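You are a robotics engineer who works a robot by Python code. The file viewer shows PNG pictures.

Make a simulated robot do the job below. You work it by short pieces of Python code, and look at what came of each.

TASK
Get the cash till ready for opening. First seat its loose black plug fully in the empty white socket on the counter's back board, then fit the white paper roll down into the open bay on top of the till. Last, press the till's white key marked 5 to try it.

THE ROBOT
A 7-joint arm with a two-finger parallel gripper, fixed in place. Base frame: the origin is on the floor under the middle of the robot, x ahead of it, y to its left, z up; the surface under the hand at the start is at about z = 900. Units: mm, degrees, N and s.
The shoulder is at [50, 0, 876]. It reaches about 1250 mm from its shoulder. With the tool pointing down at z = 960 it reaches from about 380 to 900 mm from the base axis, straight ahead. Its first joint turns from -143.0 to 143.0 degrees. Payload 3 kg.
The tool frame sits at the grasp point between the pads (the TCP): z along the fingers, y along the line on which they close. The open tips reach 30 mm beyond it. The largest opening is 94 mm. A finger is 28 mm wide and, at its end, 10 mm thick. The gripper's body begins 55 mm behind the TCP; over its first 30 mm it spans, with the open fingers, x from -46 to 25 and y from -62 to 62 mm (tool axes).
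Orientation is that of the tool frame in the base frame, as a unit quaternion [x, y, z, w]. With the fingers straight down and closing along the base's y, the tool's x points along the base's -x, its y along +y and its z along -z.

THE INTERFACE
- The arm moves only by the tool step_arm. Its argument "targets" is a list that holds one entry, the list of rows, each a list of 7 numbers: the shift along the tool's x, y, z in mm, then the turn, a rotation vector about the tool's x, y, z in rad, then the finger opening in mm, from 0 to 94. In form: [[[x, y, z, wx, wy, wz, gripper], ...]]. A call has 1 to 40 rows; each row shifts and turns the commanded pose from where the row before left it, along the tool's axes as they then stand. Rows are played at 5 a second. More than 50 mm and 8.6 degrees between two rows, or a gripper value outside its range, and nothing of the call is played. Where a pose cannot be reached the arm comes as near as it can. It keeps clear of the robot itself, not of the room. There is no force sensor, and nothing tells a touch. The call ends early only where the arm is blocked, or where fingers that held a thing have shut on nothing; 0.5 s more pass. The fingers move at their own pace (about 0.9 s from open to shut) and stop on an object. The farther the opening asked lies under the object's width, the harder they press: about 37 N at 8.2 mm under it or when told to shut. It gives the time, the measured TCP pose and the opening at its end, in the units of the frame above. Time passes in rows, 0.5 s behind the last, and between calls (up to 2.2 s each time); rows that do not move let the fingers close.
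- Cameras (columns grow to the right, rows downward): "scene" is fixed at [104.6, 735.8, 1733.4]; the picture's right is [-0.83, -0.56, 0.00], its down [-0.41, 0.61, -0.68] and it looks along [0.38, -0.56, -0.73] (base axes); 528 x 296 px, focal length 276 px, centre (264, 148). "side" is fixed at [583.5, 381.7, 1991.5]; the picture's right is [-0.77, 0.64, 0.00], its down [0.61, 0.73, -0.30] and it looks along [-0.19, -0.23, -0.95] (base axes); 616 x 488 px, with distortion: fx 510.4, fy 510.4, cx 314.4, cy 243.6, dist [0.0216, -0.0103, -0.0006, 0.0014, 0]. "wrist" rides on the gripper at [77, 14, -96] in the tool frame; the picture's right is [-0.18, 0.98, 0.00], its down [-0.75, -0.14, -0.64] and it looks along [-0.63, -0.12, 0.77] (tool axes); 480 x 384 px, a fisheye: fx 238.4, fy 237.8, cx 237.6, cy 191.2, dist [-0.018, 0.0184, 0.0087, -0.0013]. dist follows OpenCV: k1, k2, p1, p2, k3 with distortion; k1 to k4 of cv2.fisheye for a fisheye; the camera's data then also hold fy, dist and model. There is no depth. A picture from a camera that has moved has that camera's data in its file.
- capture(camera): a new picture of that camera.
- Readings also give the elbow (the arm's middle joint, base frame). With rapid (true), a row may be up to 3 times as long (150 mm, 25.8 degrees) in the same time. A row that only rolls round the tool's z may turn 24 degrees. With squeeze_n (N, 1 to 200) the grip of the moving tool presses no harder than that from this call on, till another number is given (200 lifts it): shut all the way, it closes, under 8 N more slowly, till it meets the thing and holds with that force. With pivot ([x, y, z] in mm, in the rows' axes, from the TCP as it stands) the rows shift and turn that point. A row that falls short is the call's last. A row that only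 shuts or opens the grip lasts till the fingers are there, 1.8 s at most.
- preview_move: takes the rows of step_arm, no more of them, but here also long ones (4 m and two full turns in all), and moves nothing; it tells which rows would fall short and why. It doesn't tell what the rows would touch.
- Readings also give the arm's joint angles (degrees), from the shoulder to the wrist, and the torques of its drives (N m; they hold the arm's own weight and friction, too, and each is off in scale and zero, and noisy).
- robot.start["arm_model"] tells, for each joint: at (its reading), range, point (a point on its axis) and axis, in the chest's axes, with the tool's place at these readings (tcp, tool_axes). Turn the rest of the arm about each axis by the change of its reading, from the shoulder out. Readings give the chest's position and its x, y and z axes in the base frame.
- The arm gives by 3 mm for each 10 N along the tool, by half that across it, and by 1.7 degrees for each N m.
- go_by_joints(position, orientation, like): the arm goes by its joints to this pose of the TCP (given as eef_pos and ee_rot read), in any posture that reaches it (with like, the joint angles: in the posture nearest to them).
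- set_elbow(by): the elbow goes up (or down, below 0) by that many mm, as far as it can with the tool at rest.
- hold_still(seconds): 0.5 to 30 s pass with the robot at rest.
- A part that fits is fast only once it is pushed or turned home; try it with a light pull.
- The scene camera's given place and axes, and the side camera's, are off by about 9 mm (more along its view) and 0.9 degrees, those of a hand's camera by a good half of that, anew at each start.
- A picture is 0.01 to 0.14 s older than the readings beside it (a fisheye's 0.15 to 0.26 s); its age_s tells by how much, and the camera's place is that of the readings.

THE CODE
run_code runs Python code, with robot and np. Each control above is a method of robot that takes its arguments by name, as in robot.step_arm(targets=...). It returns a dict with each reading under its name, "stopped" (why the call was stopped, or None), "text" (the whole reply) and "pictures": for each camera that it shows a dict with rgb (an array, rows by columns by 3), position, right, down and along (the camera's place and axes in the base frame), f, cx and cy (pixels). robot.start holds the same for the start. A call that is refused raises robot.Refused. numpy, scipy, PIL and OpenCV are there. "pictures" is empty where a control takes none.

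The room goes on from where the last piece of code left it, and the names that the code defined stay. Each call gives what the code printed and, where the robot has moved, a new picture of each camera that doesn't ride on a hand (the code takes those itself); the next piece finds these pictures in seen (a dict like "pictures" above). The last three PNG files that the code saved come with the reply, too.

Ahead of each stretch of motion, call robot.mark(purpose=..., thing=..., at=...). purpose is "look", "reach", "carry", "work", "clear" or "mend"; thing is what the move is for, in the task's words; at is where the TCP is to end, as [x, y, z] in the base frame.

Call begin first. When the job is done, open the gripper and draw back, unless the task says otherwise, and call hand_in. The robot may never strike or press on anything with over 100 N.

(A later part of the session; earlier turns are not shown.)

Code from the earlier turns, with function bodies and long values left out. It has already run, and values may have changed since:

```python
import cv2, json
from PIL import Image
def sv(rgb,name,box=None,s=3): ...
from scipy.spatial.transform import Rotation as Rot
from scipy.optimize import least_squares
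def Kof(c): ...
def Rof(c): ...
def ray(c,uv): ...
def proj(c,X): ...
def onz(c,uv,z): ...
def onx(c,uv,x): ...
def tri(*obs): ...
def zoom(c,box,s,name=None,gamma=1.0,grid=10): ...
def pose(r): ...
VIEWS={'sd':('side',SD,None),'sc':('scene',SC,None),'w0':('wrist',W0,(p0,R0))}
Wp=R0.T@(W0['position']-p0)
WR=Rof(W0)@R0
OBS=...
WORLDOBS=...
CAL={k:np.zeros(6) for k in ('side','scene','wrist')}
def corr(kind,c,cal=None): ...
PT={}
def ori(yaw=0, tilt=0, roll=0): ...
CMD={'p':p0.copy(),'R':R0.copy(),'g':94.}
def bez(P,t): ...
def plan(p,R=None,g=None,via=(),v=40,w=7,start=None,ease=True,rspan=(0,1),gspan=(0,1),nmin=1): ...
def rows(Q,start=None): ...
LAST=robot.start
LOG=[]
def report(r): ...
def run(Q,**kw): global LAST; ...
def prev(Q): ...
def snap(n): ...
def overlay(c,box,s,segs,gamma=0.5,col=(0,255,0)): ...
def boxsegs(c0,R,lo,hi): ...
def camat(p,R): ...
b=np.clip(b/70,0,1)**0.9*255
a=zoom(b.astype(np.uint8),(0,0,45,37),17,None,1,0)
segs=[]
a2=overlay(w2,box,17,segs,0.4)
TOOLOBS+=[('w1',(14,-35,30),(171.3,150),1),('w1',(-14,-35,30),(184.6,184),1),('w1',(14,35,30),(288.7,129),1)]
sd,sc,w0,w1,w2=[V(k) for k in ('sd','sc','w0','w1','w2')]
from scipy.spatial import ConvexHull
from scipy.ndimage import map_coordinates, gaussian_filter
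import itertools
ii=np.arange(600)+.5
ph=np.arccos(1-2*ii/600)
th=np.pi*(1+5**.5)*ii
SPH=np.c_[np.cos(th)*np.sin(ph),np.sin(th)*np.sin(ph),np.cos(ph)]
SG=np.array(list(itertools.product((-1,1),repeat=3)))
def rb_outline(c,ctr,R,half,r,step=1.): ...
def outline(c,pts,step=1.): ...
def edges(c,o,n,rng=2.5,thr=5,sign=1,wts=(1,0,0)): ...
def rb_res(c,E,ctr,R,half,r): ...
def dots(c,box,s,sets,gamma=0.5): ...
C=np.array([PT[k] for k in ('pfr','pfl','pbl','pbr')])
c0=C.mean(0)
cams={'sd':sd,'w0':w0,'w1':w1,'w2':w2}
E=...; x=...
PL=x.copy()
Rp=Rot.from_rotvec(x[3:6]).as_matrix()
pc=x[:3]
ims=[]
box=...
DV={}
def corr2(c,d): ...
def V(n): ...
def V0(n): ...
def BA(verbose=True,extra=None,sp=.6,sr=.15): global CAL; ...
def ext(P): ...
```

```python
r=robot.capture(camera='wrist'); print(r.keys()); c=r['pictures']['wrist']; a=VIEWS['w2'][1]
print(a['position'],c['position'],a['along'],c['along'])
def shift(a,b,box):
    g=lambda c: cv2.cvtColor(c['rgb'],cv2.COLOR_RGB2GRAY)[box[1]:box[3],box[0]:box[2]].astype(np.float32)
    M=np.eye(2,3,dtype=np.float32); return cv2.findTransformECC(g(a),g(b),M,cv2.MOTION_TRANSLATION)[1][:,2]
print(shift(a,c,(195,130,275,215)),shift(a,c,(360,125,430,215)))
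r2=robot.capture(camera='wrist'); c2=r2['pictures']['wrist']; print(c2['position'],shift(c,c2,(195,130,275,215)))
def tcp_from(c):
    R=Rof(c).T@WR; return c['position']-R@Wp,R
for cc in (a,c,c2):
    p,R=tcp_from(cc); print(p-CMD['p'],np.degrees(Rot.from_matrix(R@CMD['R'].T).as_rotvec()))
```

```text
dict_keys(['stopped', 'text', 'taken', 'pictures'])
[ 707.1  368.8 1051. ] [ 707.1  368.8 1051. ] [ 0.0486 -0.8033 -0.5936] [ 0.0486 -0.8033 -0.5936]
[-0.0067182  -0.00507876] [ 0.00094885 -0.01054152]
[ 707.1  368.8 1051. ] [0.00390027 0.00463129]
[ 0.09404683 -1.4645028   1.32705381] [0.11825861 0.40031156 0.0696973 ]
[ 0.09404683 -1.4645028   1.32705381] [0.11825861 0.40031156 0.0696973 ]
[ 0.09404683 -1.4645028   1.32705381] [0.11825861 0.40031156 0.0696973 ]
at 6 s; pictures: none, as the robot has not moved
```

```python
for v in ('w1','w2'): VIEWS[v]=('wrist',VIEWS[v][1],tcp_from(VIEWS[v][1]))
def snap(n):
    c=robot.capture(camera='wrist')['pictures']['wrist']; p,R=tcp_from(c); VIEWS[n]=('wrist',c,(p,R))
    print('rest err',(p-CMD['p']).round(1),np.degrees(Rot.from_matrix(R@CMD['R'].T).as_rotvec()).round(2)); return V(n)
BA(verbose=('plug','holeR','holeL'),extra=ext)
pc=PT['plug'].copy(); Rp=Rot.from_euler('ZYX',[-24.8,-11.3,0],degrees=True).as_matrix()
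Rg=ori(-24.8,11.3-22); pg=pc+Rp@[8.7,0,23.5]; pre=pg-Rg[:,2]*35
print(pg,pre)
Q=plan(pre,Rg,60,via=[[718,262,1012]],v=25,w=7)
for q in Q:
    tips=np.array([q['p']+q['R']@[x,s*(q['g']/2+t),30] for x in (-14,14) for s in (-1,1) for t in (0,10)])
    body=np.array([q['p']+q['R']@[-46,s*62,z] for s in (-1,1) for z in (-55,-85)])
    print(q['p'].round(),tips[:,2].min().round(),body[body[:,0].argmax()].round())
prev(Q)
```

```text
{'side': array([ 0.29, -1.1 ,  8.98, -0.28, -0.12, -0.14]), 'scene': array([-2.52, -0.09, 24.7 ,  0.54, -0.16,  0.07]), 'wrist': array([ 1.78, -0.91,  1.32,  0.11, -0.35, -0.38])} [0.56 0.56 0.82 0.19 0.18 0.15] 27.984961963374793
{'w0': array([ 0.14,  0.34, -0.14,  0.07, -0.05, -0.06]), 'w1': array([-1.23, -0.15, -0.14, -0.02,  0.2 , -0.05]), 'w2': array([ 0.33, -0.41, -0.36, -0.08, -0.07,  0.01])}
holeR [803.6 230.6 979.6] [0.9 0.9 1. ] {'sd': (0.0, -0.0), 'sc': (0.2, 0.2), 'w0': (-0.1, -0.1), 'w1': (0.1, 0.0)}
holeL [803.6 249.5 979.6] [0.8 1.  1. ] {'sd': (-0.0, -0.1), 'sc': (0.2, 0.0), 'w0': (-0.0, -0.1), 'w2': (0.2, 0.0)}
plug [717.  221.2 930.5] [0.7 0.9 1.1] {'sd': (0.2, 0.1), 'w0': (0.0, 0.3), 'w1': (-0.1, 0.1), 'w2': (-0.1, -0.1)}
tool [[0.3, -0.1], [0.6, 0.8], [-0.5, -0.1], [-0.4, -0.2], [1.0, -0.5], [1.5, 0.5], [-1.2, 0.1]] [[0.2, 0.2], [0.7, -0.9], [-0.3, -1.0], [-0.2, -0.7]]
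[720.59977121 219.53731176 955.28906751] [726.49881023 216.81157306 989.68051539]
[713. 271. 977.] 944.0 [ 781.  255. 1041.]
[714. 270. 980.] 948.0 [ 784.  256. 1043.]
[715. 268. 986.] 952.0 [ 787.  257. 1046.]
[716. 263. 992.] 958.0 [ 791.  257. 1049.]
[718. 257. 996.] 963.0 [ 795.  257. 1051.]
[720. 250. 998.] 965.0 [ 799.  257. 1081.]
[721. 242. 998.] 966.0 [ 802.  254. 1079.]
[723. 235. 997.] 964.0 [ 805.  252. 1076.]
[724. 227. 994.] 962.0 [ 806.  250. 1071.]
[726. 222. 992.] 960.0 [ 807.  249. 1068.]
[726. 219. 991.] 958.0 [ 808.  248. 1066.]
[726. 217. 990.] 958.0 [ 808.  248. 1065.]
12 every row is in reach
at 6 s; pictures: scene, side
```

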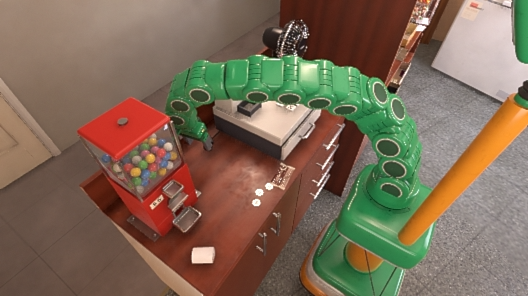

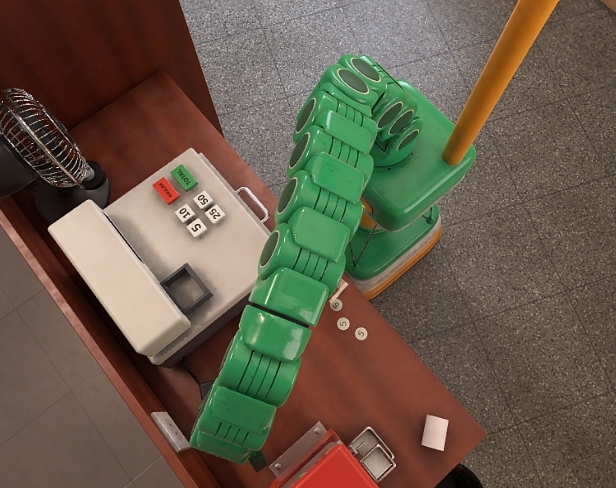

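```python
robot.mark(purpose='reach',thing='black plug',at=pg.round(1).tolist())
run(Q)
w3=snap('w3')
def fitplug(c,ctr,R,free='xy',thr=6,mask=None,sign=1,its=3,rng0=3):
    Rc=Rof(c); d=(ctr-c['position']); d/=np.linalg.norm(d); a=np.cross(Rc[1],d); a/=np.linalg.norm(a); b=np.cross(d,a); B=np.c_[a,b,d]
    x=np.zeros(6); sig={'xy':[50,50,.01,.001,.001,.001],'xyr':[50,50,.01,.001,.001,20],'all':[50,50,3,3,3,20],'xyzr':[50,50,5,.001,.001,20]}[free]
    g=lambda x:(ctr+B@x[:3],Rot.from_rotvec(B@np.radians(x[3:])).as_matrix()@R)
    for it in range(its):
        o,n=rb_outline(c,*g(x),PL[6:9],PL[9]); E=edges(c,o,n,rng0 if it<1 else 1.5,thr,sign)
        if mask is not None: E=E[mask(E)]
        s=least_squares(lambda x:np.r_[rb_res(c,E,*g(x),PL[6:9],PL[9])/.5,x/sig],x,loss='soft_l1',f_scale=1,jac=lambda x:np.array([(np.r_[rb_res(c,E,*g(x+e),PL[6:9],PL[9])/.5,(x+e)/sig]-np.r_[rb_res(c,E,*g(x-e),PL[6:9],PL[9])/.5,(x-e)/sig])/.02 for e in np.eye(6)*.01]).T); x=s.x
    print('fit',x.round(2),len(E),np.median(np.abs(s.fun)).round(2))
    return (*g(x),E)
c3,R3,E3=fitplug(w3,pc,Rp,'xyr')
print(c3,Rot.from_matrix(R3).as_euler('ZYX',degrees=True))
p,R=VIEWS['w3'][2]; print('plug in tool',R.T@(c3-p))
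o,n=rb_outline(w3,c3,R3,PL[6:9],PL[9],1)
sv(w3['rgb'],'a.png',s=2.5)
Image.fromarray(dots(w3,(170,80,300,200),8,[(o,(0,255,0)),(E3,(255,0,255))])).save('b.png')
```

```text
t 8.8 pos [725.3 217.2 990.2] err [-1.2  0.4  0.5] roterr [ 0.22  0.07 -0.27] open 61.1 stopped None
  q [3.0, 16.9, -12.4, 10.5, 22.5, 30.9, 40.0] tau [-0.66, -28.55, 5.03, -4.05, 0.36, 0.06, 0.0] elbow [523.3, 122.6, 1318.2]
rest err [ 0.  -0.6  1.8] [ 0.04  0.12 -0.04]
fit [-1.53  0.78  0.    0.   -0.   -1.13] 145 0.32
[716.74553222 219.512823   930.81141359] [-23.65785173 -11.19722274  -0.30438935]
plug in tool [-1.29339874 -1.0920395  61.51264321]
at 9 s; pictures: scene, side, a.png, b.png
```

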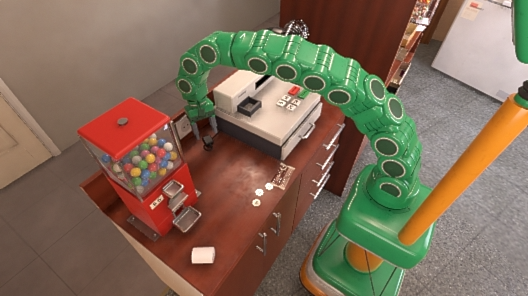

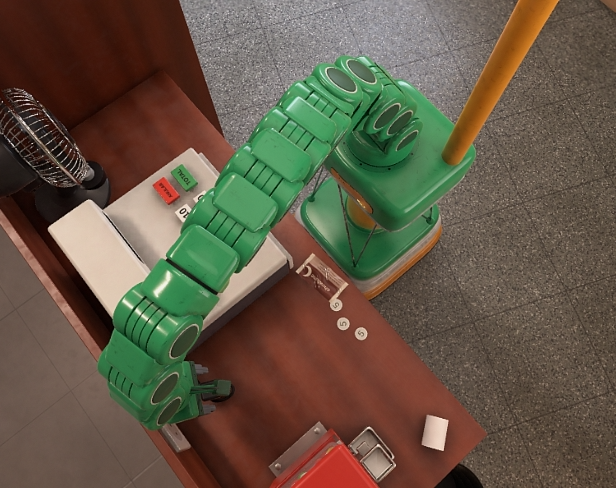

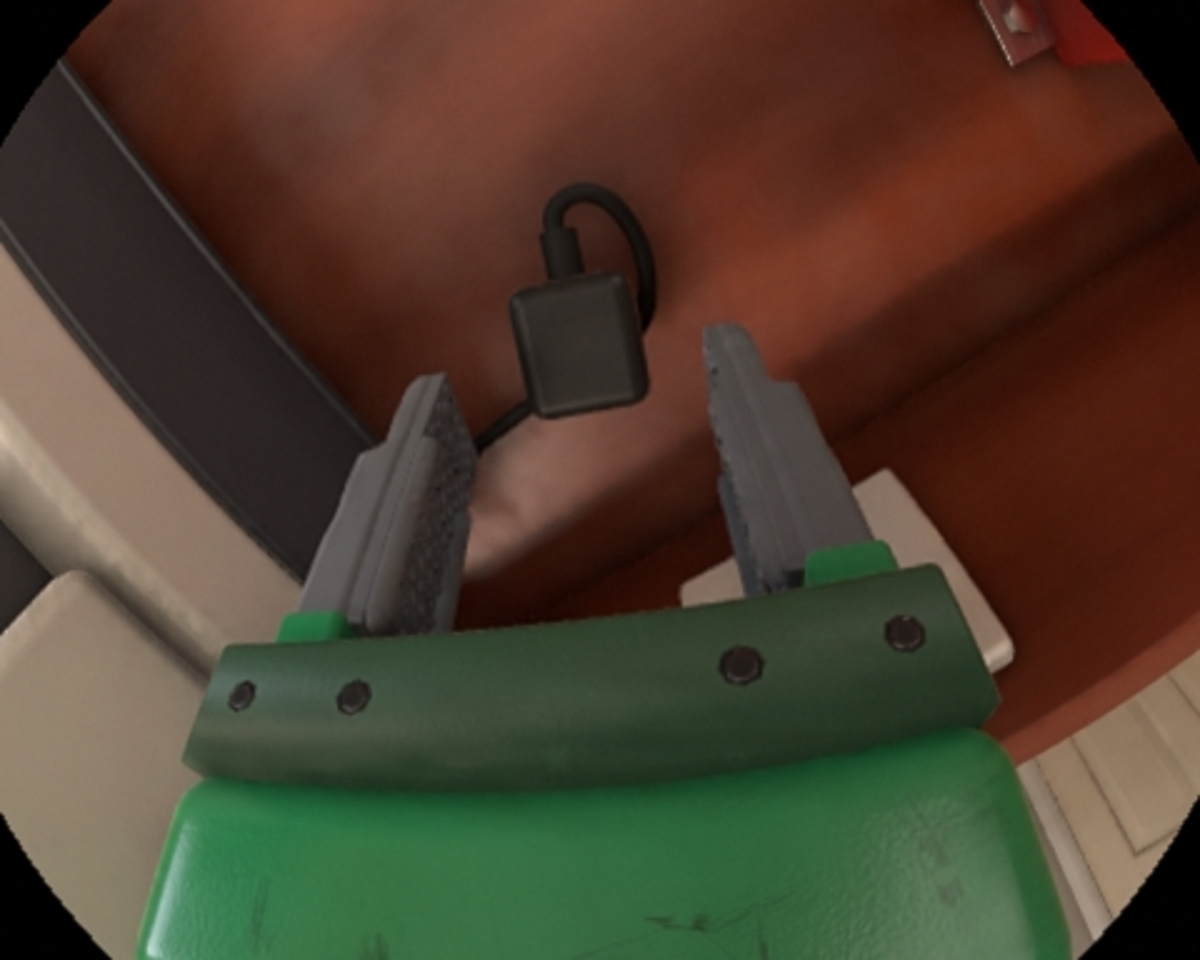

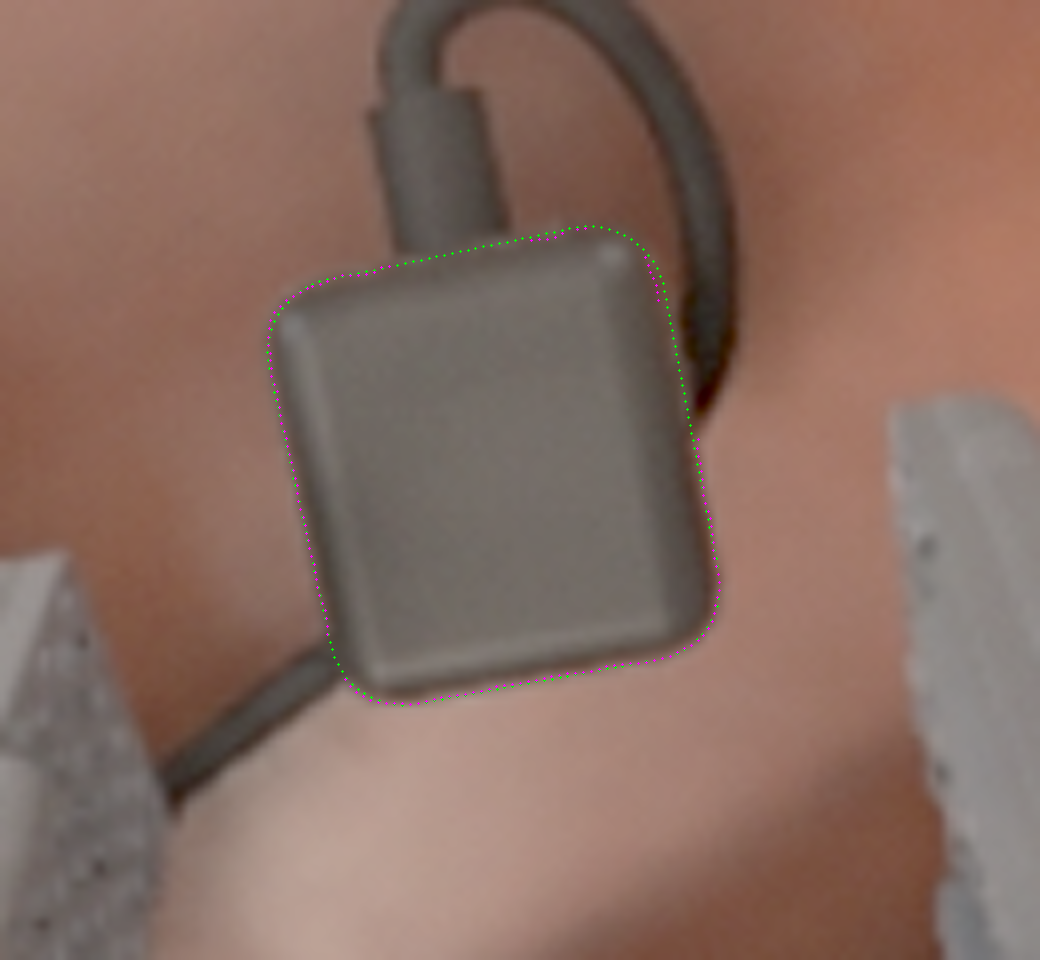

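```python
OBS['plug']['w3']=tuple(proj(w3,c3))
Rg=ori(-24.0,11.3-22); pg=CMD['p']+CMD['R']@[-0.6,-1.1,36.2]
robot.mark(purpose='reach',thing='black plug',at=pg.round(1).tolist())
Q=plan(pg,Rg,50,v=12)
Q+=[dict(Q[-1]),dict(Q[-1],g=0.)]
run(Q)
w4=snap('w4')
sv(w4['rgb'],'a.png',s=2.5)
o,n=rb_outline(w4,c3,R3,PL[6:9],PL[9],1)
Image.fromarray(dots(w4,(170,100,300,220),8,[(o,(0,255,0))])).save('b.png')
```

```text
t 11.1 pos [721.  218.3 955.1] err [ 0.5 -0.1  1.1] roterr [ 0.22  0.16 -0.01] open 34.8 stopped None
  q [2.5, 17.1, -12.8, 11.9, 23.0, 29.1, 38.0] tau [-0.28, -29.93, 5.34, -4.74, 0.25, 0.18, -0.06] elbow [527.5, 129.7, 1304.5]
rest err [0.5 0.2 0.9] [0.13 0.35 0.05]
at 11 s; pictures: scene, side, a.png, b.png
```

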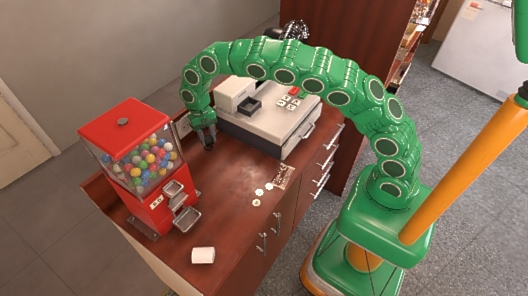

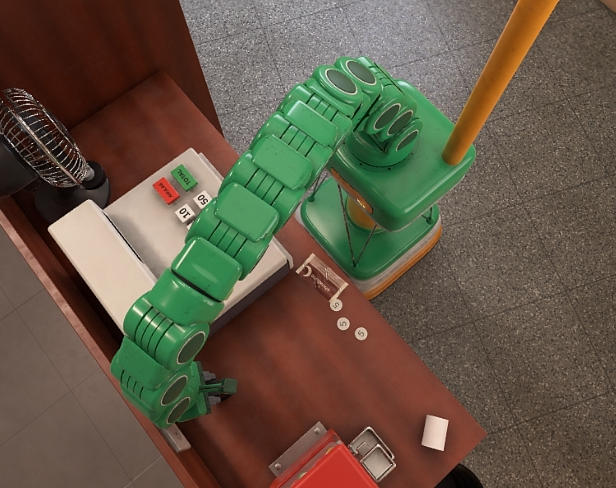

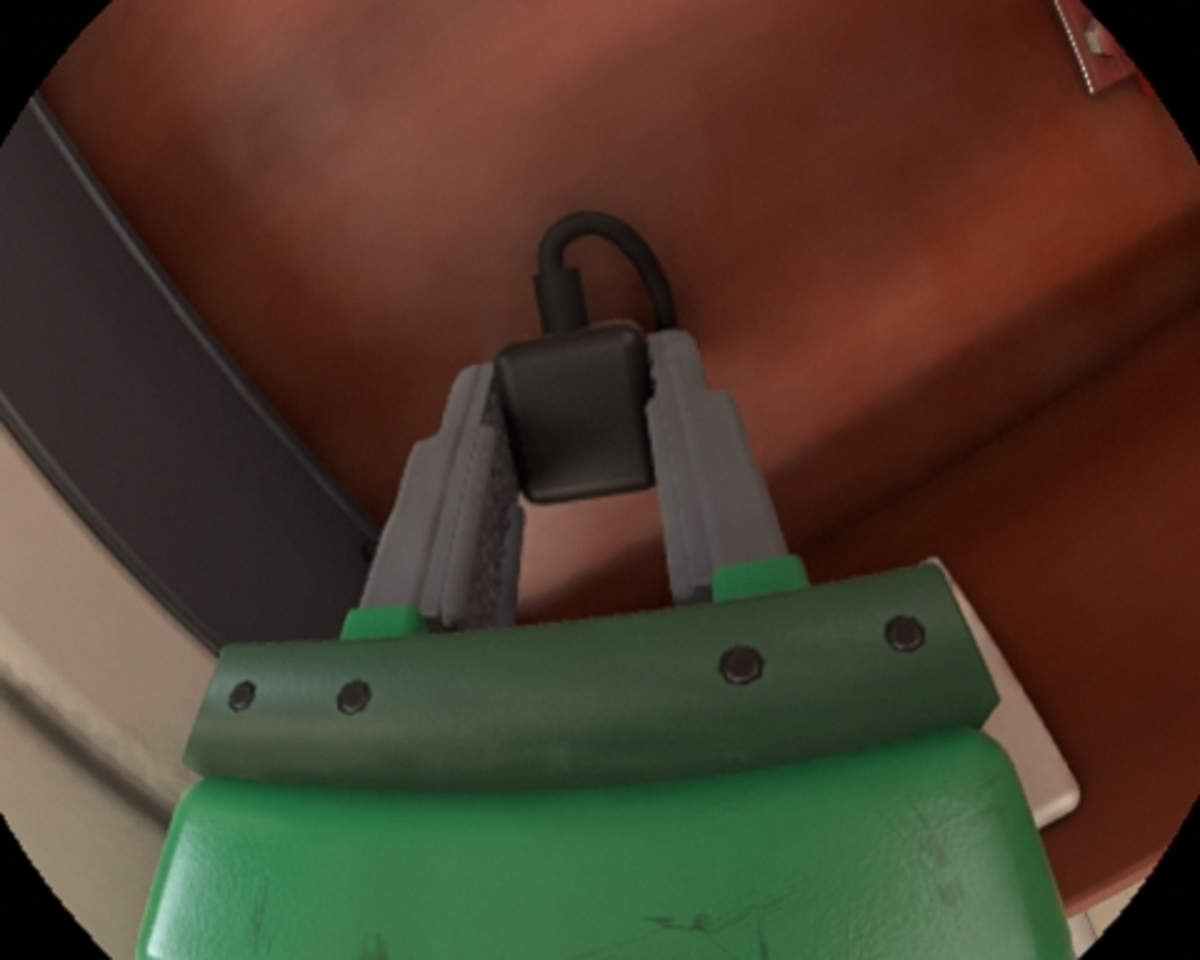

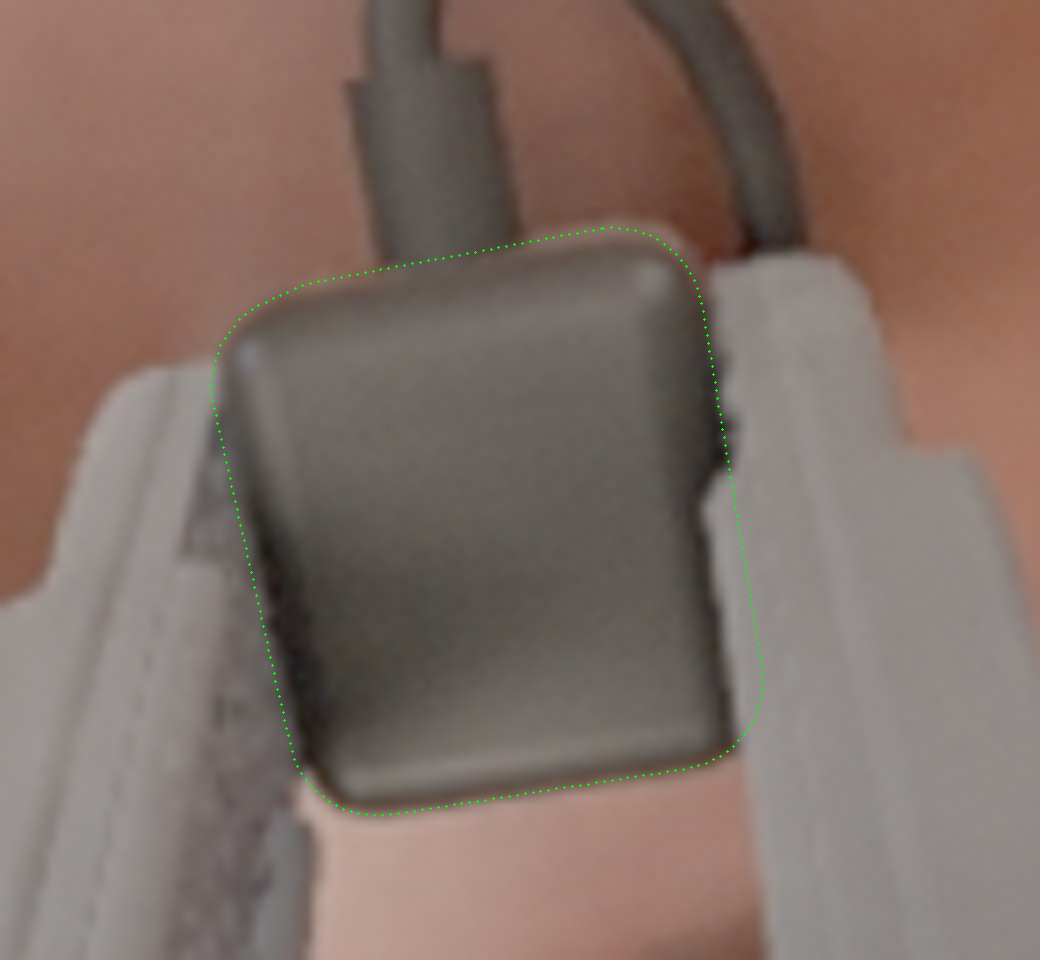

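```python
p,R=VIEWS['w4'][2]
ct=R.T@(c3-p); Rt=R.T@R3; print(ct,Rt)
sd=V('sd')
def fitline(c,A,B,rng=3,sign=1,wts=(1,1,1),thr=10):
    o=proj(c,np.linspace(A,B,60)); t=np.gradient(o,axis=0); t/=np.linalg.norm(t,axis=1)[:,None]
    m=(o[:,0]>4)&(o[:,1]>4)&(o[:,0]<c['rgb'].shape[1]-4)&(o[:,1]<c['rgb'].shape[0]-4)
    return edges(c,o[m],np.c_[t[:,1],-t[:,0]][m],rng,thr,sign,wts)
for (a,b,z) in (((2,226),(190,482),1035),((225,135),(484,430),900)):
    A,B=onz(sd,a,z),onz(sd,b,z)
    for sg in (1,-1):
        e=fitline(sd,A,B,5,sg,(1,0,-1),4)
        if len(e)>25:
            X=onz(sd,e,z); k=np.polyfit(X[:,1],X[:,0],1); print(len(e),'yaw',np.degrees(k[0]),'x',k[1],np.std(np.polyval(k,X[:,1])-X[:,0]))
def planpiv(c,R,piv,**kw):
    s={'p':CMD['p']+CMD['R']@piv,'R':CMD['R'],'g':CMD['g']}
    return [dict(q,p=q['p']-q['R']@piv) for q in plan(c,R,start=s,**kw)]
ct=np.array([ct[0],0,ct[2]])
Ri=ori(0,68)
Q=planpiv([752,244,1003],Ri,ct,via=[[712,222,995]],v=20,w=6.5,rspan=(0.08,1))
for q in Q: print(q['p'].round(),(q['p']+q['R']@ct).round(),(q['p']+q['R']@[105,20,-114]).round())
prev(Q)
```

```text
[-0.46768117 -0.86800745 24.48262668] [[-0.92537767  0.00310706  0.37903367]
 [ 0.0049686   0.99997992  0.00393324]
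 [-0.37901384  0.005523   -0.92537452]]
37 yaw -0.06985653119327602 x 830.5494366184381 0.16018343205270047
59 yaw -0.039594266397621154 x 350.50684092611317 0.8811813828957
[720. 218. 956.] [717. 220. 932.] [ 654.  270. 1087.]
[720. 219. 959.] [716. 220. 935.] [ 653.  270. 1091.]
[719. 219. 964.] [716. 220. 940.] [ 647.  271. 1092.]
[717. 220. 971.] [716. 221. 947.] [ 630.  273. 1090.]
[714. 221. 978.] [717. 222. 953.] [ 614.  274. 1085.]
[712. 223. 984.] [717. 222. 960.] [ 600.  274. 1079.]
[711. 224. 990.] [718. 223. 966.] [ 588.  275. 1072.]
[710. 226. 995.] [720. 225. 973.] [ 578.  274. 1063.]
[ 710.  227. 1000.] [722. 226. 979.] [ 570.  274. 1052.]
[ 711.  229. 1004.] [725. 228. 985.] [ 565.  273. 1040.]
[ 713.  232. 1008.] [729. 231. 990.] [ 563.  272. 1028.]
[ 715.  234. 1011.] [733. 233. 994.] [ 563.  271. 1013.]
[ 718.  237. 1012.] [738. 236. 998.] [566. 269. 998.]
[ 722.  240. 1013.] [ 743.  239. 1000.] [572. 267. 982.]
[ 726.  242. 1012.] [ 748.  242. 1002.] [577. 266. 970.]
[ 728.  243. 1012.] [ 751.  243. 1003.] [582. 265. 961.]
[ 729.  244. 1012.] [ 752.  244. 1003.] [584. 264. 957.]
17 every row is in reach
at 11 s; pictures: scene, side
```

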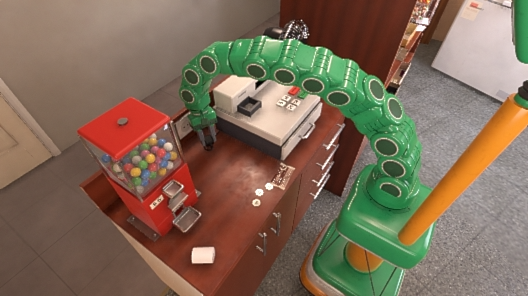

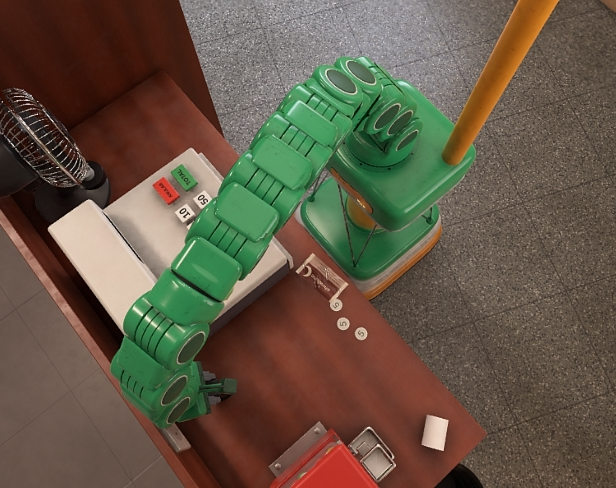

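```python
AM=robot.start['arm_model']; CH=np.array(robot.start['chest position'])
def fk(q):
    R=np.eye(3); t=np.zeros(3); pts=[]
    for i in range(7):
        a=np.array(AM['axis'][i]); p=np.array(AM['point'][i]); pts.append(R@p+t+CH)
        Ri_=Rot.from_rotvec(a*np.radians(q[i]-AM['at'][i])).as_matrix()
        t=R@(p-Ri_@p)+t; R=R@Ri_
    return R@np.array(AM['tcp'])+t+CH,R@np.array(AM['tool_axes']).T,np.array(pts)
def simik(Q,q=None,every=4):
    q=np.array(LAST['joint angles'],float) if q is None else q
    rg=np.array(AM['range'])
    for i,g in enumerate(Q):
        q0=q.copy()
        def f(q):
            p,R,_=fk(q); return np.r_[p-g['p'],300*Rot.from_matrix(R@g['R'].T).as_rotvec(),.05*(q-q0)]
        q=least_squares(f,np.clip(q,rg[:,0]+.01,rg[:,1]-.01),bounds=rg.T).x
        if i%every==0 or i==len(Q)-1: print(i,q.round(),fk(q)[2][2:6].round().tolist())
    return q
print(fk(LAST['joint angles'])[0],fk(LAST['joint angles'])[2][3],LAST['eef_pos'],LAST['elbow'])
simik(Q)
```

```text
[655.65407277 188.36231586 921.77543826] [ 478.71000684  101.74412563 1280.00702103] [721.0, 218.3, 955.1] [527.5, 129.7, 1304.5]
0 [ -0.  21. -10.   4.  17.  37.  46.] [[210.0, 0.0, 1202.0], [505.0, 96.0, 1209.0], [580.0, 123.0, 1227.0], [753.0, 204.0, 1147.0]]
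4 [  1.  16. -14.   9.  17.  29.  42.] [[190.0, -2.0, 1231.0], [465.0, 126.0, 1291.0], [541.0, 156.0, 1292.0], [699.0, 217.0, 1172.0]]
8 [ -1.  13. -20.  15.  17.  17.  41.] [[167.0, 1.0, 1253.0], [401.0, 185.0, 1339.0], [475.0, 213.0, 1321.0], [617.0, 234.0, 1171.0]]
12 [  5.  10. -34.  16.  15.  10.  57.] [[147.0, -8.0, 1266.0], [335.0, 237.0, 1288.0], [407.0, 267.0, 1265.0], [563.0, 243.0, 1130.0]]
16 [ -5.  14. -36.  20. -55.   8. 129.] [[178.0, 11.0, 1243.0], [311.0, 289.0, 1215.0], [371.0, 310.0, 1163.0], [564.0, 265.0, 1102.0]]
at 11 s; pictures: none, as the robot has not moved
```

```python
def fk(q):
    q=np.radians(q); R=Rot.from_euler('z',-q[0]).as_matrix(); p=np.array([50.,0,0])+CH; pts=[p]
    for ax,i,L in [('y',1,82)]*3+[('x',2,82)]*2+[('y',3,82)]*4+[('z',4,69)]+[('y',5,82),('y',5,82),('y',5,60),('z',6,135)]:
        R=R@Rot.from_euler(ax,q[i]).as_matrix(); p=p+R[:,2]*L; pts.append(p)
    return p,R,np.array(pts)
for cmd,r in [(None,robot.start)]+LOG:
    p,R,pts=fk(r['joint angles']); print((p-r['eef_pos']).round(1),np.degrees(Rot.from_matrix(R.T@pose(r)[1]).as_rotvec()).round(1),(pts[8]-r['elbow']).round(1))
BOX={'till':([435,-200,900],[775,130,1020]),'keys':([480,-165,1000],[555,-15,1033]),'bay':([596,22,1000],[660,98,1049]),'hump':([660,-190,1000],[762,120,1098]),'gum':([580,430,900],[735,595,1278]),'gumtray':([510,470,900],[580,560,1100]),'board':([814,-500,900],[834,700,1040]),'counter':([350,-500,0],[834,650,900]),'panel':([300,-520,0],[900,-470,2000]),'fan':([600,-450,900],[800,-230,1200])}
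def clear(pts,rad=55):
    P=np.vstack([np.linspace(a,b,5) for a,b in zip(pts[:-2],pts[1:-1])]); o={}
    for k,(lo,hi) in BOX.items(): o[k]=np.linalg.norm(P-np.clip(P,lo,hi),axis=1).min()-rad
    return {k:int(v) for k,v in o.items() if v<90}
def simik(Q,q=None,every=4,wt=(1,3,2,4,1,3,1)):
    q=np.array(LAST['joint angles'],float) if q is None else q
    rg=np.array(AM['range'])
    for i,g in enumerate(Q):
        q0=q.copy()
        def f(q):
            p,R,_=fk(q); return np.r_[p-g['p'],300*Rot.from_matrix(R@g['R'].T).as_rotvec(),.05*(q-q0)*wt]
        q=least_squares(f,np.clip(q,rg[:,0]+.01,rg[:,1]-.01),bounds=rg.T).x
        if i%every==0 or i==len(Q)-1: print(i,q.round(),'elbow',fk(q)[2][8].round(),'miss',np.linalg.norm(fk(q)[0]-g['p']).round(1),clear(fk(q)[2]))
    return q
simik(Q); simik(Q,wt=np.ones(7))
print(robot.preview_move(targets=[rows(Q)]))
```

```text
[ 0.9  0.4 -0.5] [ 0.2 -0.2  0. ] [ 0.8  2.5 -0.2]
[1.9 0.  1.6] [-0.2 -0.1  0. ] [2.5 0.8 2.1]
[0.4 0.8 0.8] [ 0.  -0.1 -0.1] [0.5 2.9 1.1]
[3.9 1.1 1.9] [0.1 0.3 0.2] [1.5 0.8 2.2]
[ 1.2  0.9 -1.9] [-0.  -0.1 -0.1] [ 0.7 -0.2 -1.2]
0 [  3.  17. -13.  12.  23.  29.  38.] elbow [ 525.  131. 1306.] miss 0.0 {'till': 48, 'bay': 88, 'hump': 32, 'board': 30}
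4 [  2.  13. -17.  16.  27.  23.  32.] elbow [ 461.  166. 1343.] miss 0.0 {'till': 72, 'bay': 88, 'hump': 44, 'board': 76}
8 [ -6.   9. -21.  23.  35.  12.  22.] elbow [ 367.  222. 1355.] miss 0.0 {'till': 87, 'hump': 59}
12 [-17.   8. -21.  29.  38.  -1.  17.] elbow [ 321.  256. 1331.] miss 0.0 {'till': 78, 'hump': 75}
16 [-21.   9. -23.  31.  39.  -9.  21.] elbow [ 312.  282. 1286.] miss 0.0 {'till': 66, 'hump': 81}
0 [  2.  17. -13.  12.  23.  29.  38.] elbow [ 525.  131. 1306.] miss 0.0 {'till': 48, 'bay': 88, 'hump': 32, 'board': 30}
4 [ -0.  13. -15.  17.  24.  22.  32.] elbow [ 462.  165. 1345.] miss 0.0 {'till': 72, 'bay': 88, 'hump': 44, 'board': 76}
8 [ -9.   9. -17.  23.  26.  11.  26.] elbow [ 373.  214. 1363.] miss 0.0 {'till': 87, 'hump': 59}
12 [-17.   8. -21.  28.  29.  -1.  27.] elbow [ 319.  258. 1329.] miss 0.0 {'till': 78, 'hump': 75}
16 [-19.   9. -27.  31.  35.  -8.  30.] elbow [ 301.  291. 1271.] miss 0.0 {'till': 66, 'hump': 81}
{'stopped': None, 'text': 'every row is in reach', 'every row is in reach': '', 'pictures': {}}
at 11 s; pictures: scene, side
```

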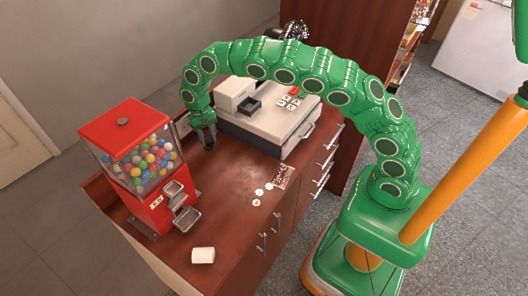

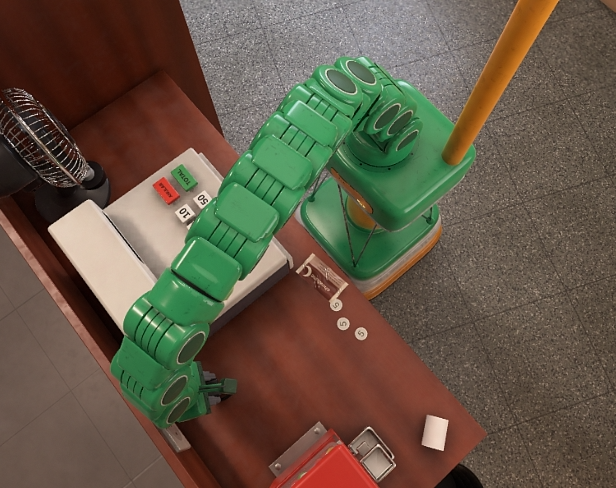

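```python
robot.mark(purpose='carry',thing='black plug',at=Q[-1]['p'].round(1).tolist())
run(Q)
w5=snap('w5')
sv(w5['rgb'],'a.png',s=2.5)
p,R=VIEWS['w5'][2]
o,n=rb_outline(w5,p+R@ct,R@Rt,PL[6:9],PL[9],1)
Image.fromarray(dots(w5,(160,70,310,220),7,[(o,(0,255,0)),(proj(w5,[PT['holeR'],PT['holeL']]),(255,0,0))],0.7)).save('b.png')
print(clear(fk(LAST['joint angles'])[2]))
```

```text
t 15.1 pos [ 729.5  241.4 1010.9] err [ 0.4 -2.6 -0.8] roterr [-0.13  0.27 -0.22] open 34.8 stopped None
  q [-19.9, 9.0, -25.4, 30.5, 37.4, -7.9, 25.6] tau [-3.79, -30.75, 2.25, -10.55, 0.24, -2.82, 0.06] elbow [305.2, 286.1, 1278.2]
rest err [-1.7 -1.5  0.5] [-0.29  0.31 -0.42]
{'till': 66, 'hump': 81}
at 15 s; pictures: scene, side, a.png, b.png
```

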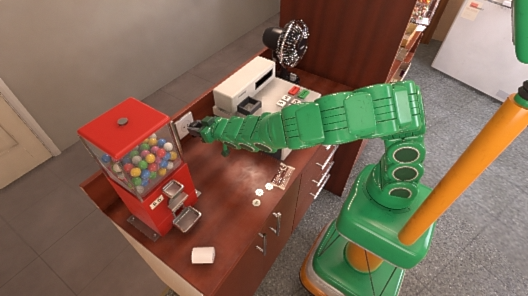

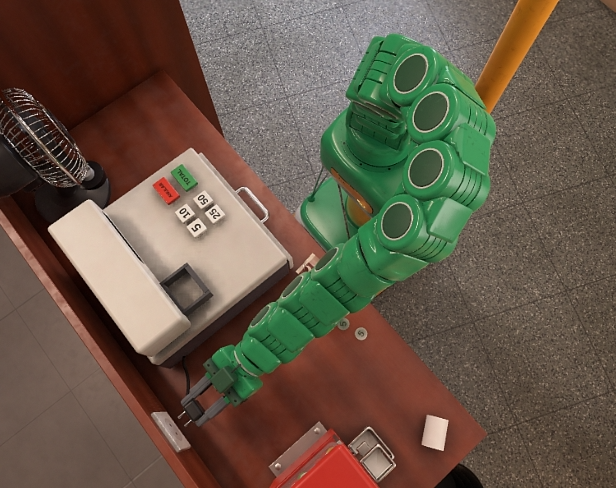

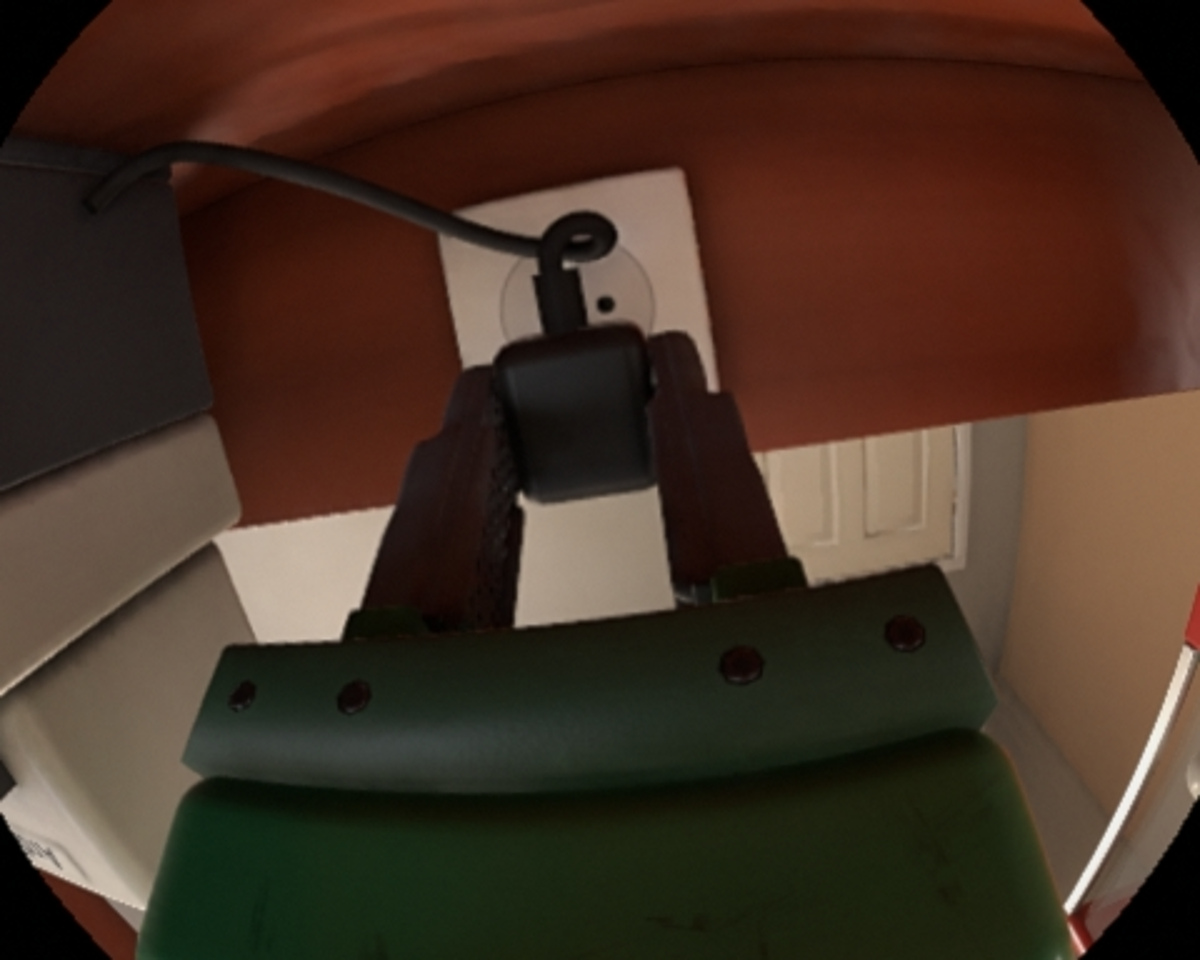

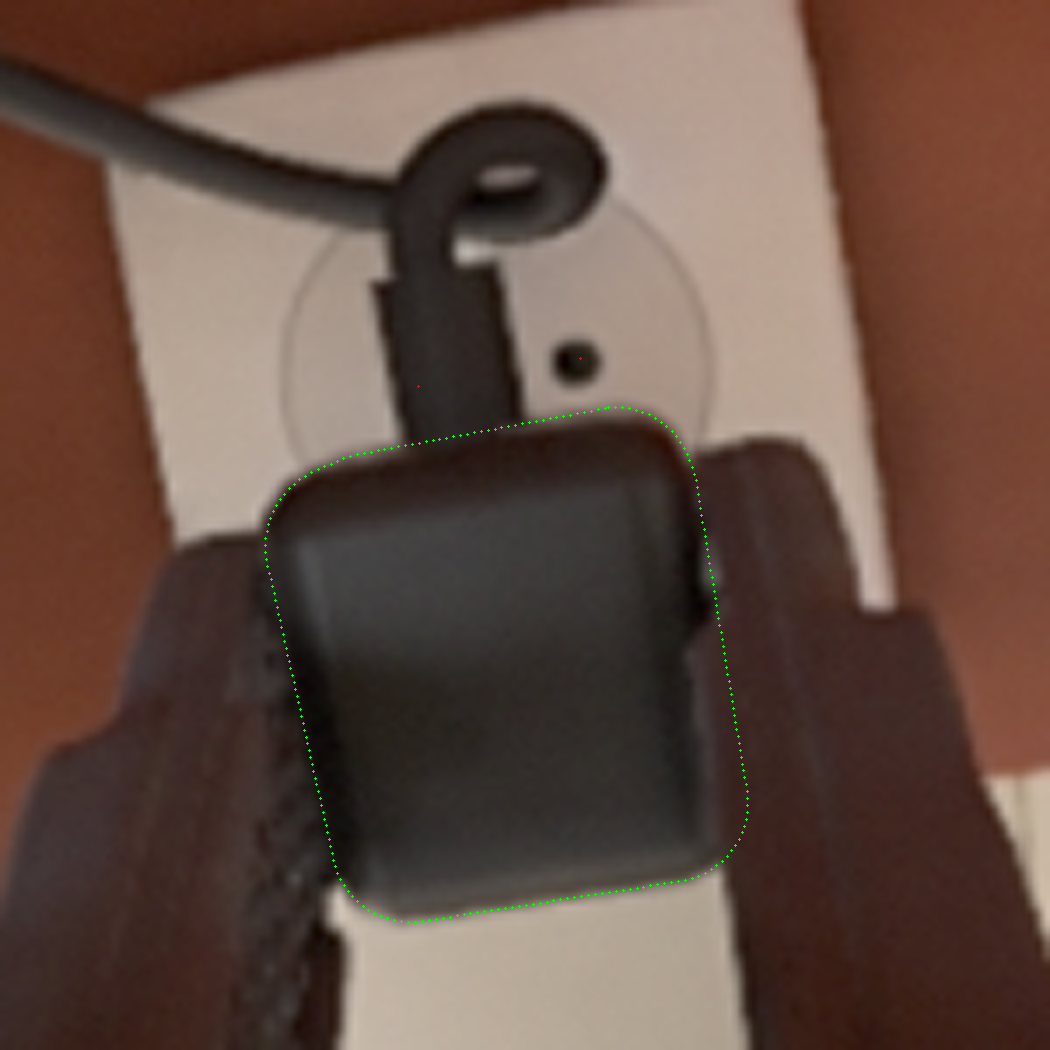

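```python
S5=dict(seen)
def fixed(S): return corr('side',S['side']),corr('scene',S['scene'])
sd5,sc5=fixed(S5)
def blob(c,uv,r=6,dark=True):
    g=c['rgb'].astype(float).sum(2); u,v=np.round(uv).astype(int); a=g[v-r:v+r+1,u-r:u+r+1]
    bg=np.median(np.r_[a[0],a[-1],a[:,0],a[:,-1]]); w=np.clip((bg-a) if dark else (a-bg),0,None); w=np.clip(w/w.max()-.25,0,.5)
    yy,xx=np.mgrid[v-r:v+r+1,u-r:u+r+1]; return np.array([(w*xx).sum(),(w*yy).sum()])/w.sum()
hl=blob(w5,(242,121),5); print(hl,onx(w5,hl,803.6))
OBS['holeL']['w5']=tuple(hl)
OBS['holeL']['w2']=tuple(blob(VIEWS['w2'][1],(367,209),5)*0+[367,210.3])
def sockfit(c,ctr,show=False):
    # edges of the plate: bottom, left(+y), right(-y); returns plane coords
    out={}
    x,y,z=ctr
    for nm,A,B in (('bot',(x,y-32,z-43),(x,y+36,z-43)),('left',(x,y+43,z-36),(x,y+43,z+30)),('right',(x,y-43,z+10),(x,y-43,z-36))):
        e=fitline(c,A,B,4,-1,(0,1,0),14)
        if len(e):
            X=onx(c,e,x); j=2 if nm=='bot' else 1; m=np.abs(X[:,j]-np.median(X[:,j]))<.7; X=X[m]
            out[nm]=(np.round(np.median(X[:,j]),2),len(X),np.degrees(np.polyfit(X[:,3-j],X[:,j],1)[0]).round(2))
    return out
print(sockfit(w5,(803.6,240,979.6)))
p,R=VIEWS['w5'][2]
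def pinsegs(p,R):
    return [(p+R@(ct+Rt@[0,y,-12]),p+R@(ct+Rt@[0,y,-31]),(0,255,255)) for y in (-9.5,9.5)]
print([s[1] for s in pinsegs(p,R)])
print('plug centre ray',onx(w5,proj(w5,p+R@ct),(p+R@ct)[0]))
# relief edges for lateral centring
for v in (114,120,126):
    row=w5['rgb'][v,205:242,1].astype(float); g=np.diff(row); 
    a=np.argmin(g);b=a+np.argmax(g[a:a+22]); f=lambda i:205.5+(np.arange(i-2,i+3)*np.abs(g[i-2:i+3])).sum()/np.abs(g[i-2:i+3]).sum()
    X=onx(w5,np.array([(f(a),v),(f(b),v)]),(p+R@ct)[0]); print(v,((X-p)@R).round(2).tolist())
segs=pinsegs(p,R)
Image.fromarray(np.hstack([overlay(sd5,(160,385,220,445),12,segs,.7),zoom(sd5,(160,385,220,445),12,None,.7)])).save('a.png')
Image.fromarray(np.hstack([overlay(sc5,(172,108,212,148),18,segs,.7),zoom(sc5,(172,108,212,148),18,None,.7)])).save('b.png')
```

```text
[241.7517393 121.3887445] [803.6        248.91194473 980.09607422]
{'bot': (np.float64(939.39), 60, np.float64(-0.23)), 'left': (np.float64(280.83), 60, np.float64(0.01)), 'right': (np.float64(198.59), 58, np.float64(-0.31))}
[array([ 781.18684883,  232.45721513, 1003.45762632]), array([ 781.39946063,  251.45505563, 1003.26565676])]
plug centre ray [ 750.29510523  242.3032564  1003.38247183]
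114 [[28.51, -5.91, 36.42], [26.58, 4.92, 35.55]]
120 [[25.15, -5.96, 35.05], [23.26, 4.93, 34.18]]
126 [[21.82, -6.06, 33.68], [19.96, 4.83, 32.83]]
at 15 s; pictures: a.png, b.png
```

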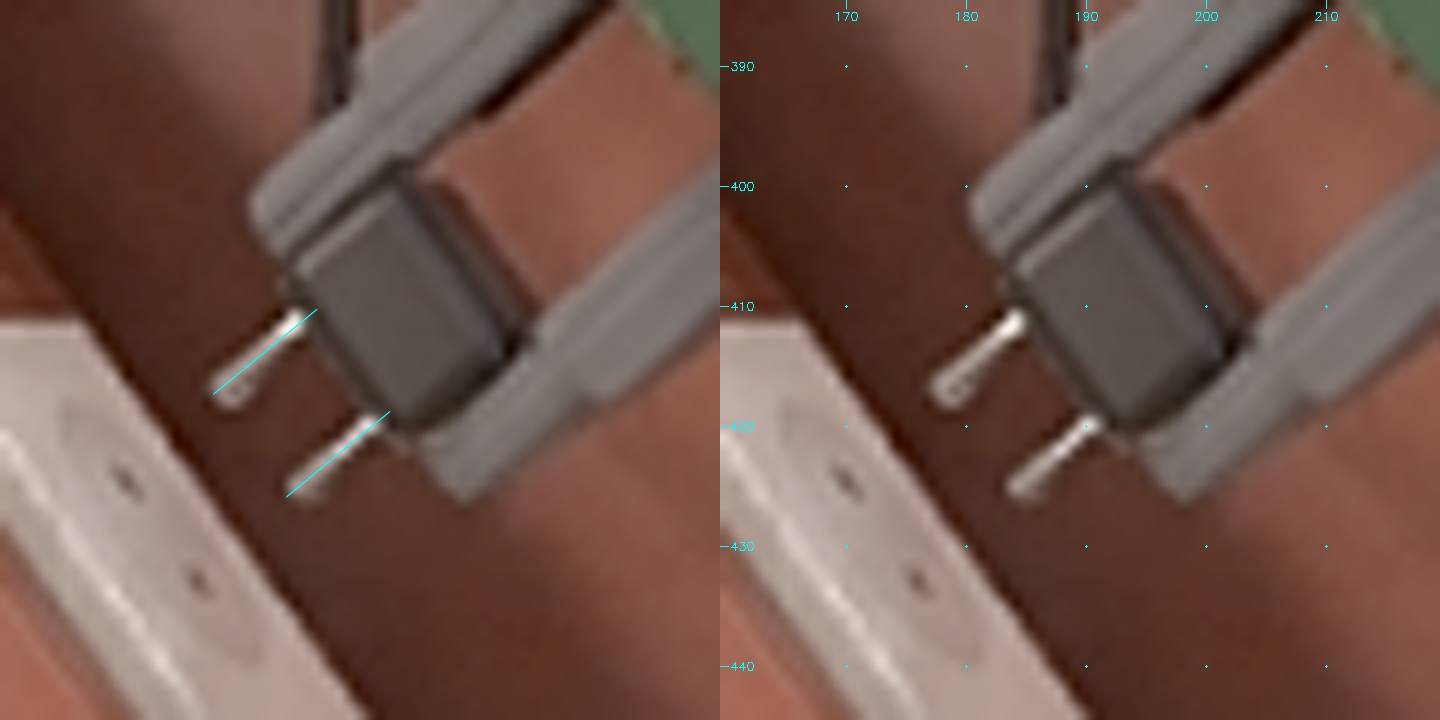

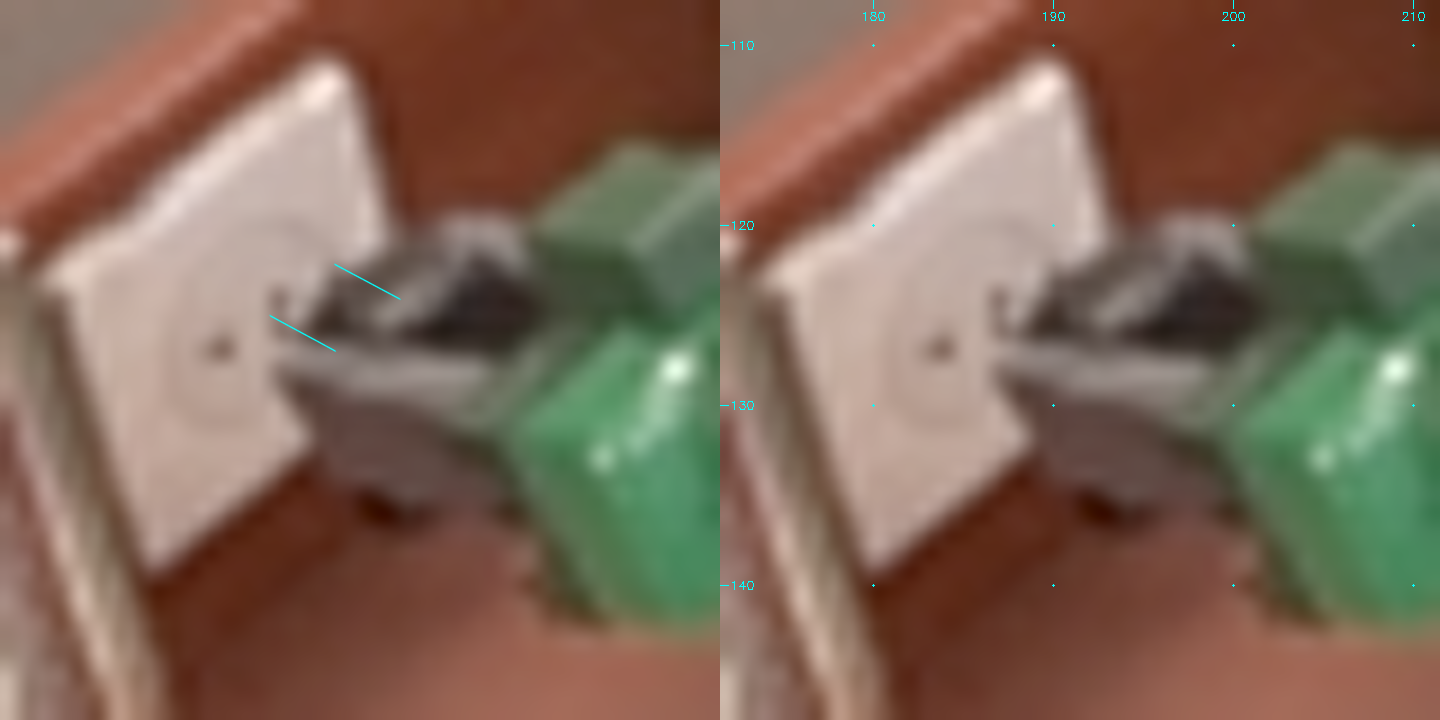

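```python
tg=CMD['p']+[17.7,-2.1,-23.2]
robot.mark(purpose='carry',thing='black plug',at=tg.round(1).tolist())
Q=plan(tg,ori(0.2,68),via=[CMD['p']+[5,-1.5,-19]],v=8)
run(Q)
def check(n,show=True):
    w=snap(n); p,R=VIEWS[n][2]; f=sockfit(w,(803.6,240,979.6)); print(f)
    ys=[];
    if 'left' in f: ys.append(f['left'][0]-41.3)
    if 'right' in f: ys.append(f['right'][0]+41.0)
    tip=p+R@(ct+[0,-.55,0]+Rt@[0,0,-31])
    print('socket',np.round(ys,1),round(f['bot'][0]+40.7,1),'tip',tip.round(1),'axis',(R@Rt@[0,0,-1]).round(3))
    o,_=rb_outline(w,p+R@(ct+[0,-.55,0]),R@Rt,PL[6:9],PL[9],1)
    Image.fromarray(dots(w,(150,80,320,230),6,[(o,(0,255,0)),(proj(w,[PT['holeR'],PT['holeL']]),(255,0,0))],0.7)).save('a.png')
    s=corr('side',robot.capture(camera='side')['pictures']['side'])
    Image.fromarray(np.hstack([overlay(s,(150,395,210,455),12,pinsegs(p,R),.7),zoom(s,(150,395,210,455),12,None,.7)])).save('b.png')
    return w,s
w6,sd6=check('w6')
```

```text
t 16.3 pos [746.4 240.4 988.9] err [-0.4 -1.5  0.4] roterr [-0.03  0.27 -0.36] open 34.8 stopped None
  q [-17.3, 10.1, -25.9, 29.7, 38.4, -8.5, 25.1] tau [-2.56, -27.46, 2.93, -8.15, 0.25, -1.94, 0.04] elbow [327.9, 282.2, 1257.9]
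rest err [-0.4 -1.5  1.3] [-0.13  0.15 -0.44]
{'bot': (np.float64(938.67), 25, np.float64(-0.47)), 'right': (np.float64(198.77), 36, np.float64(0.54))}
socket [239.8] 979.4 tip [800.3 239.5 981.1] axis [ 1.    -0.008  0.002]
at 16 s; pictures: scene, side, a.png, b.png
```

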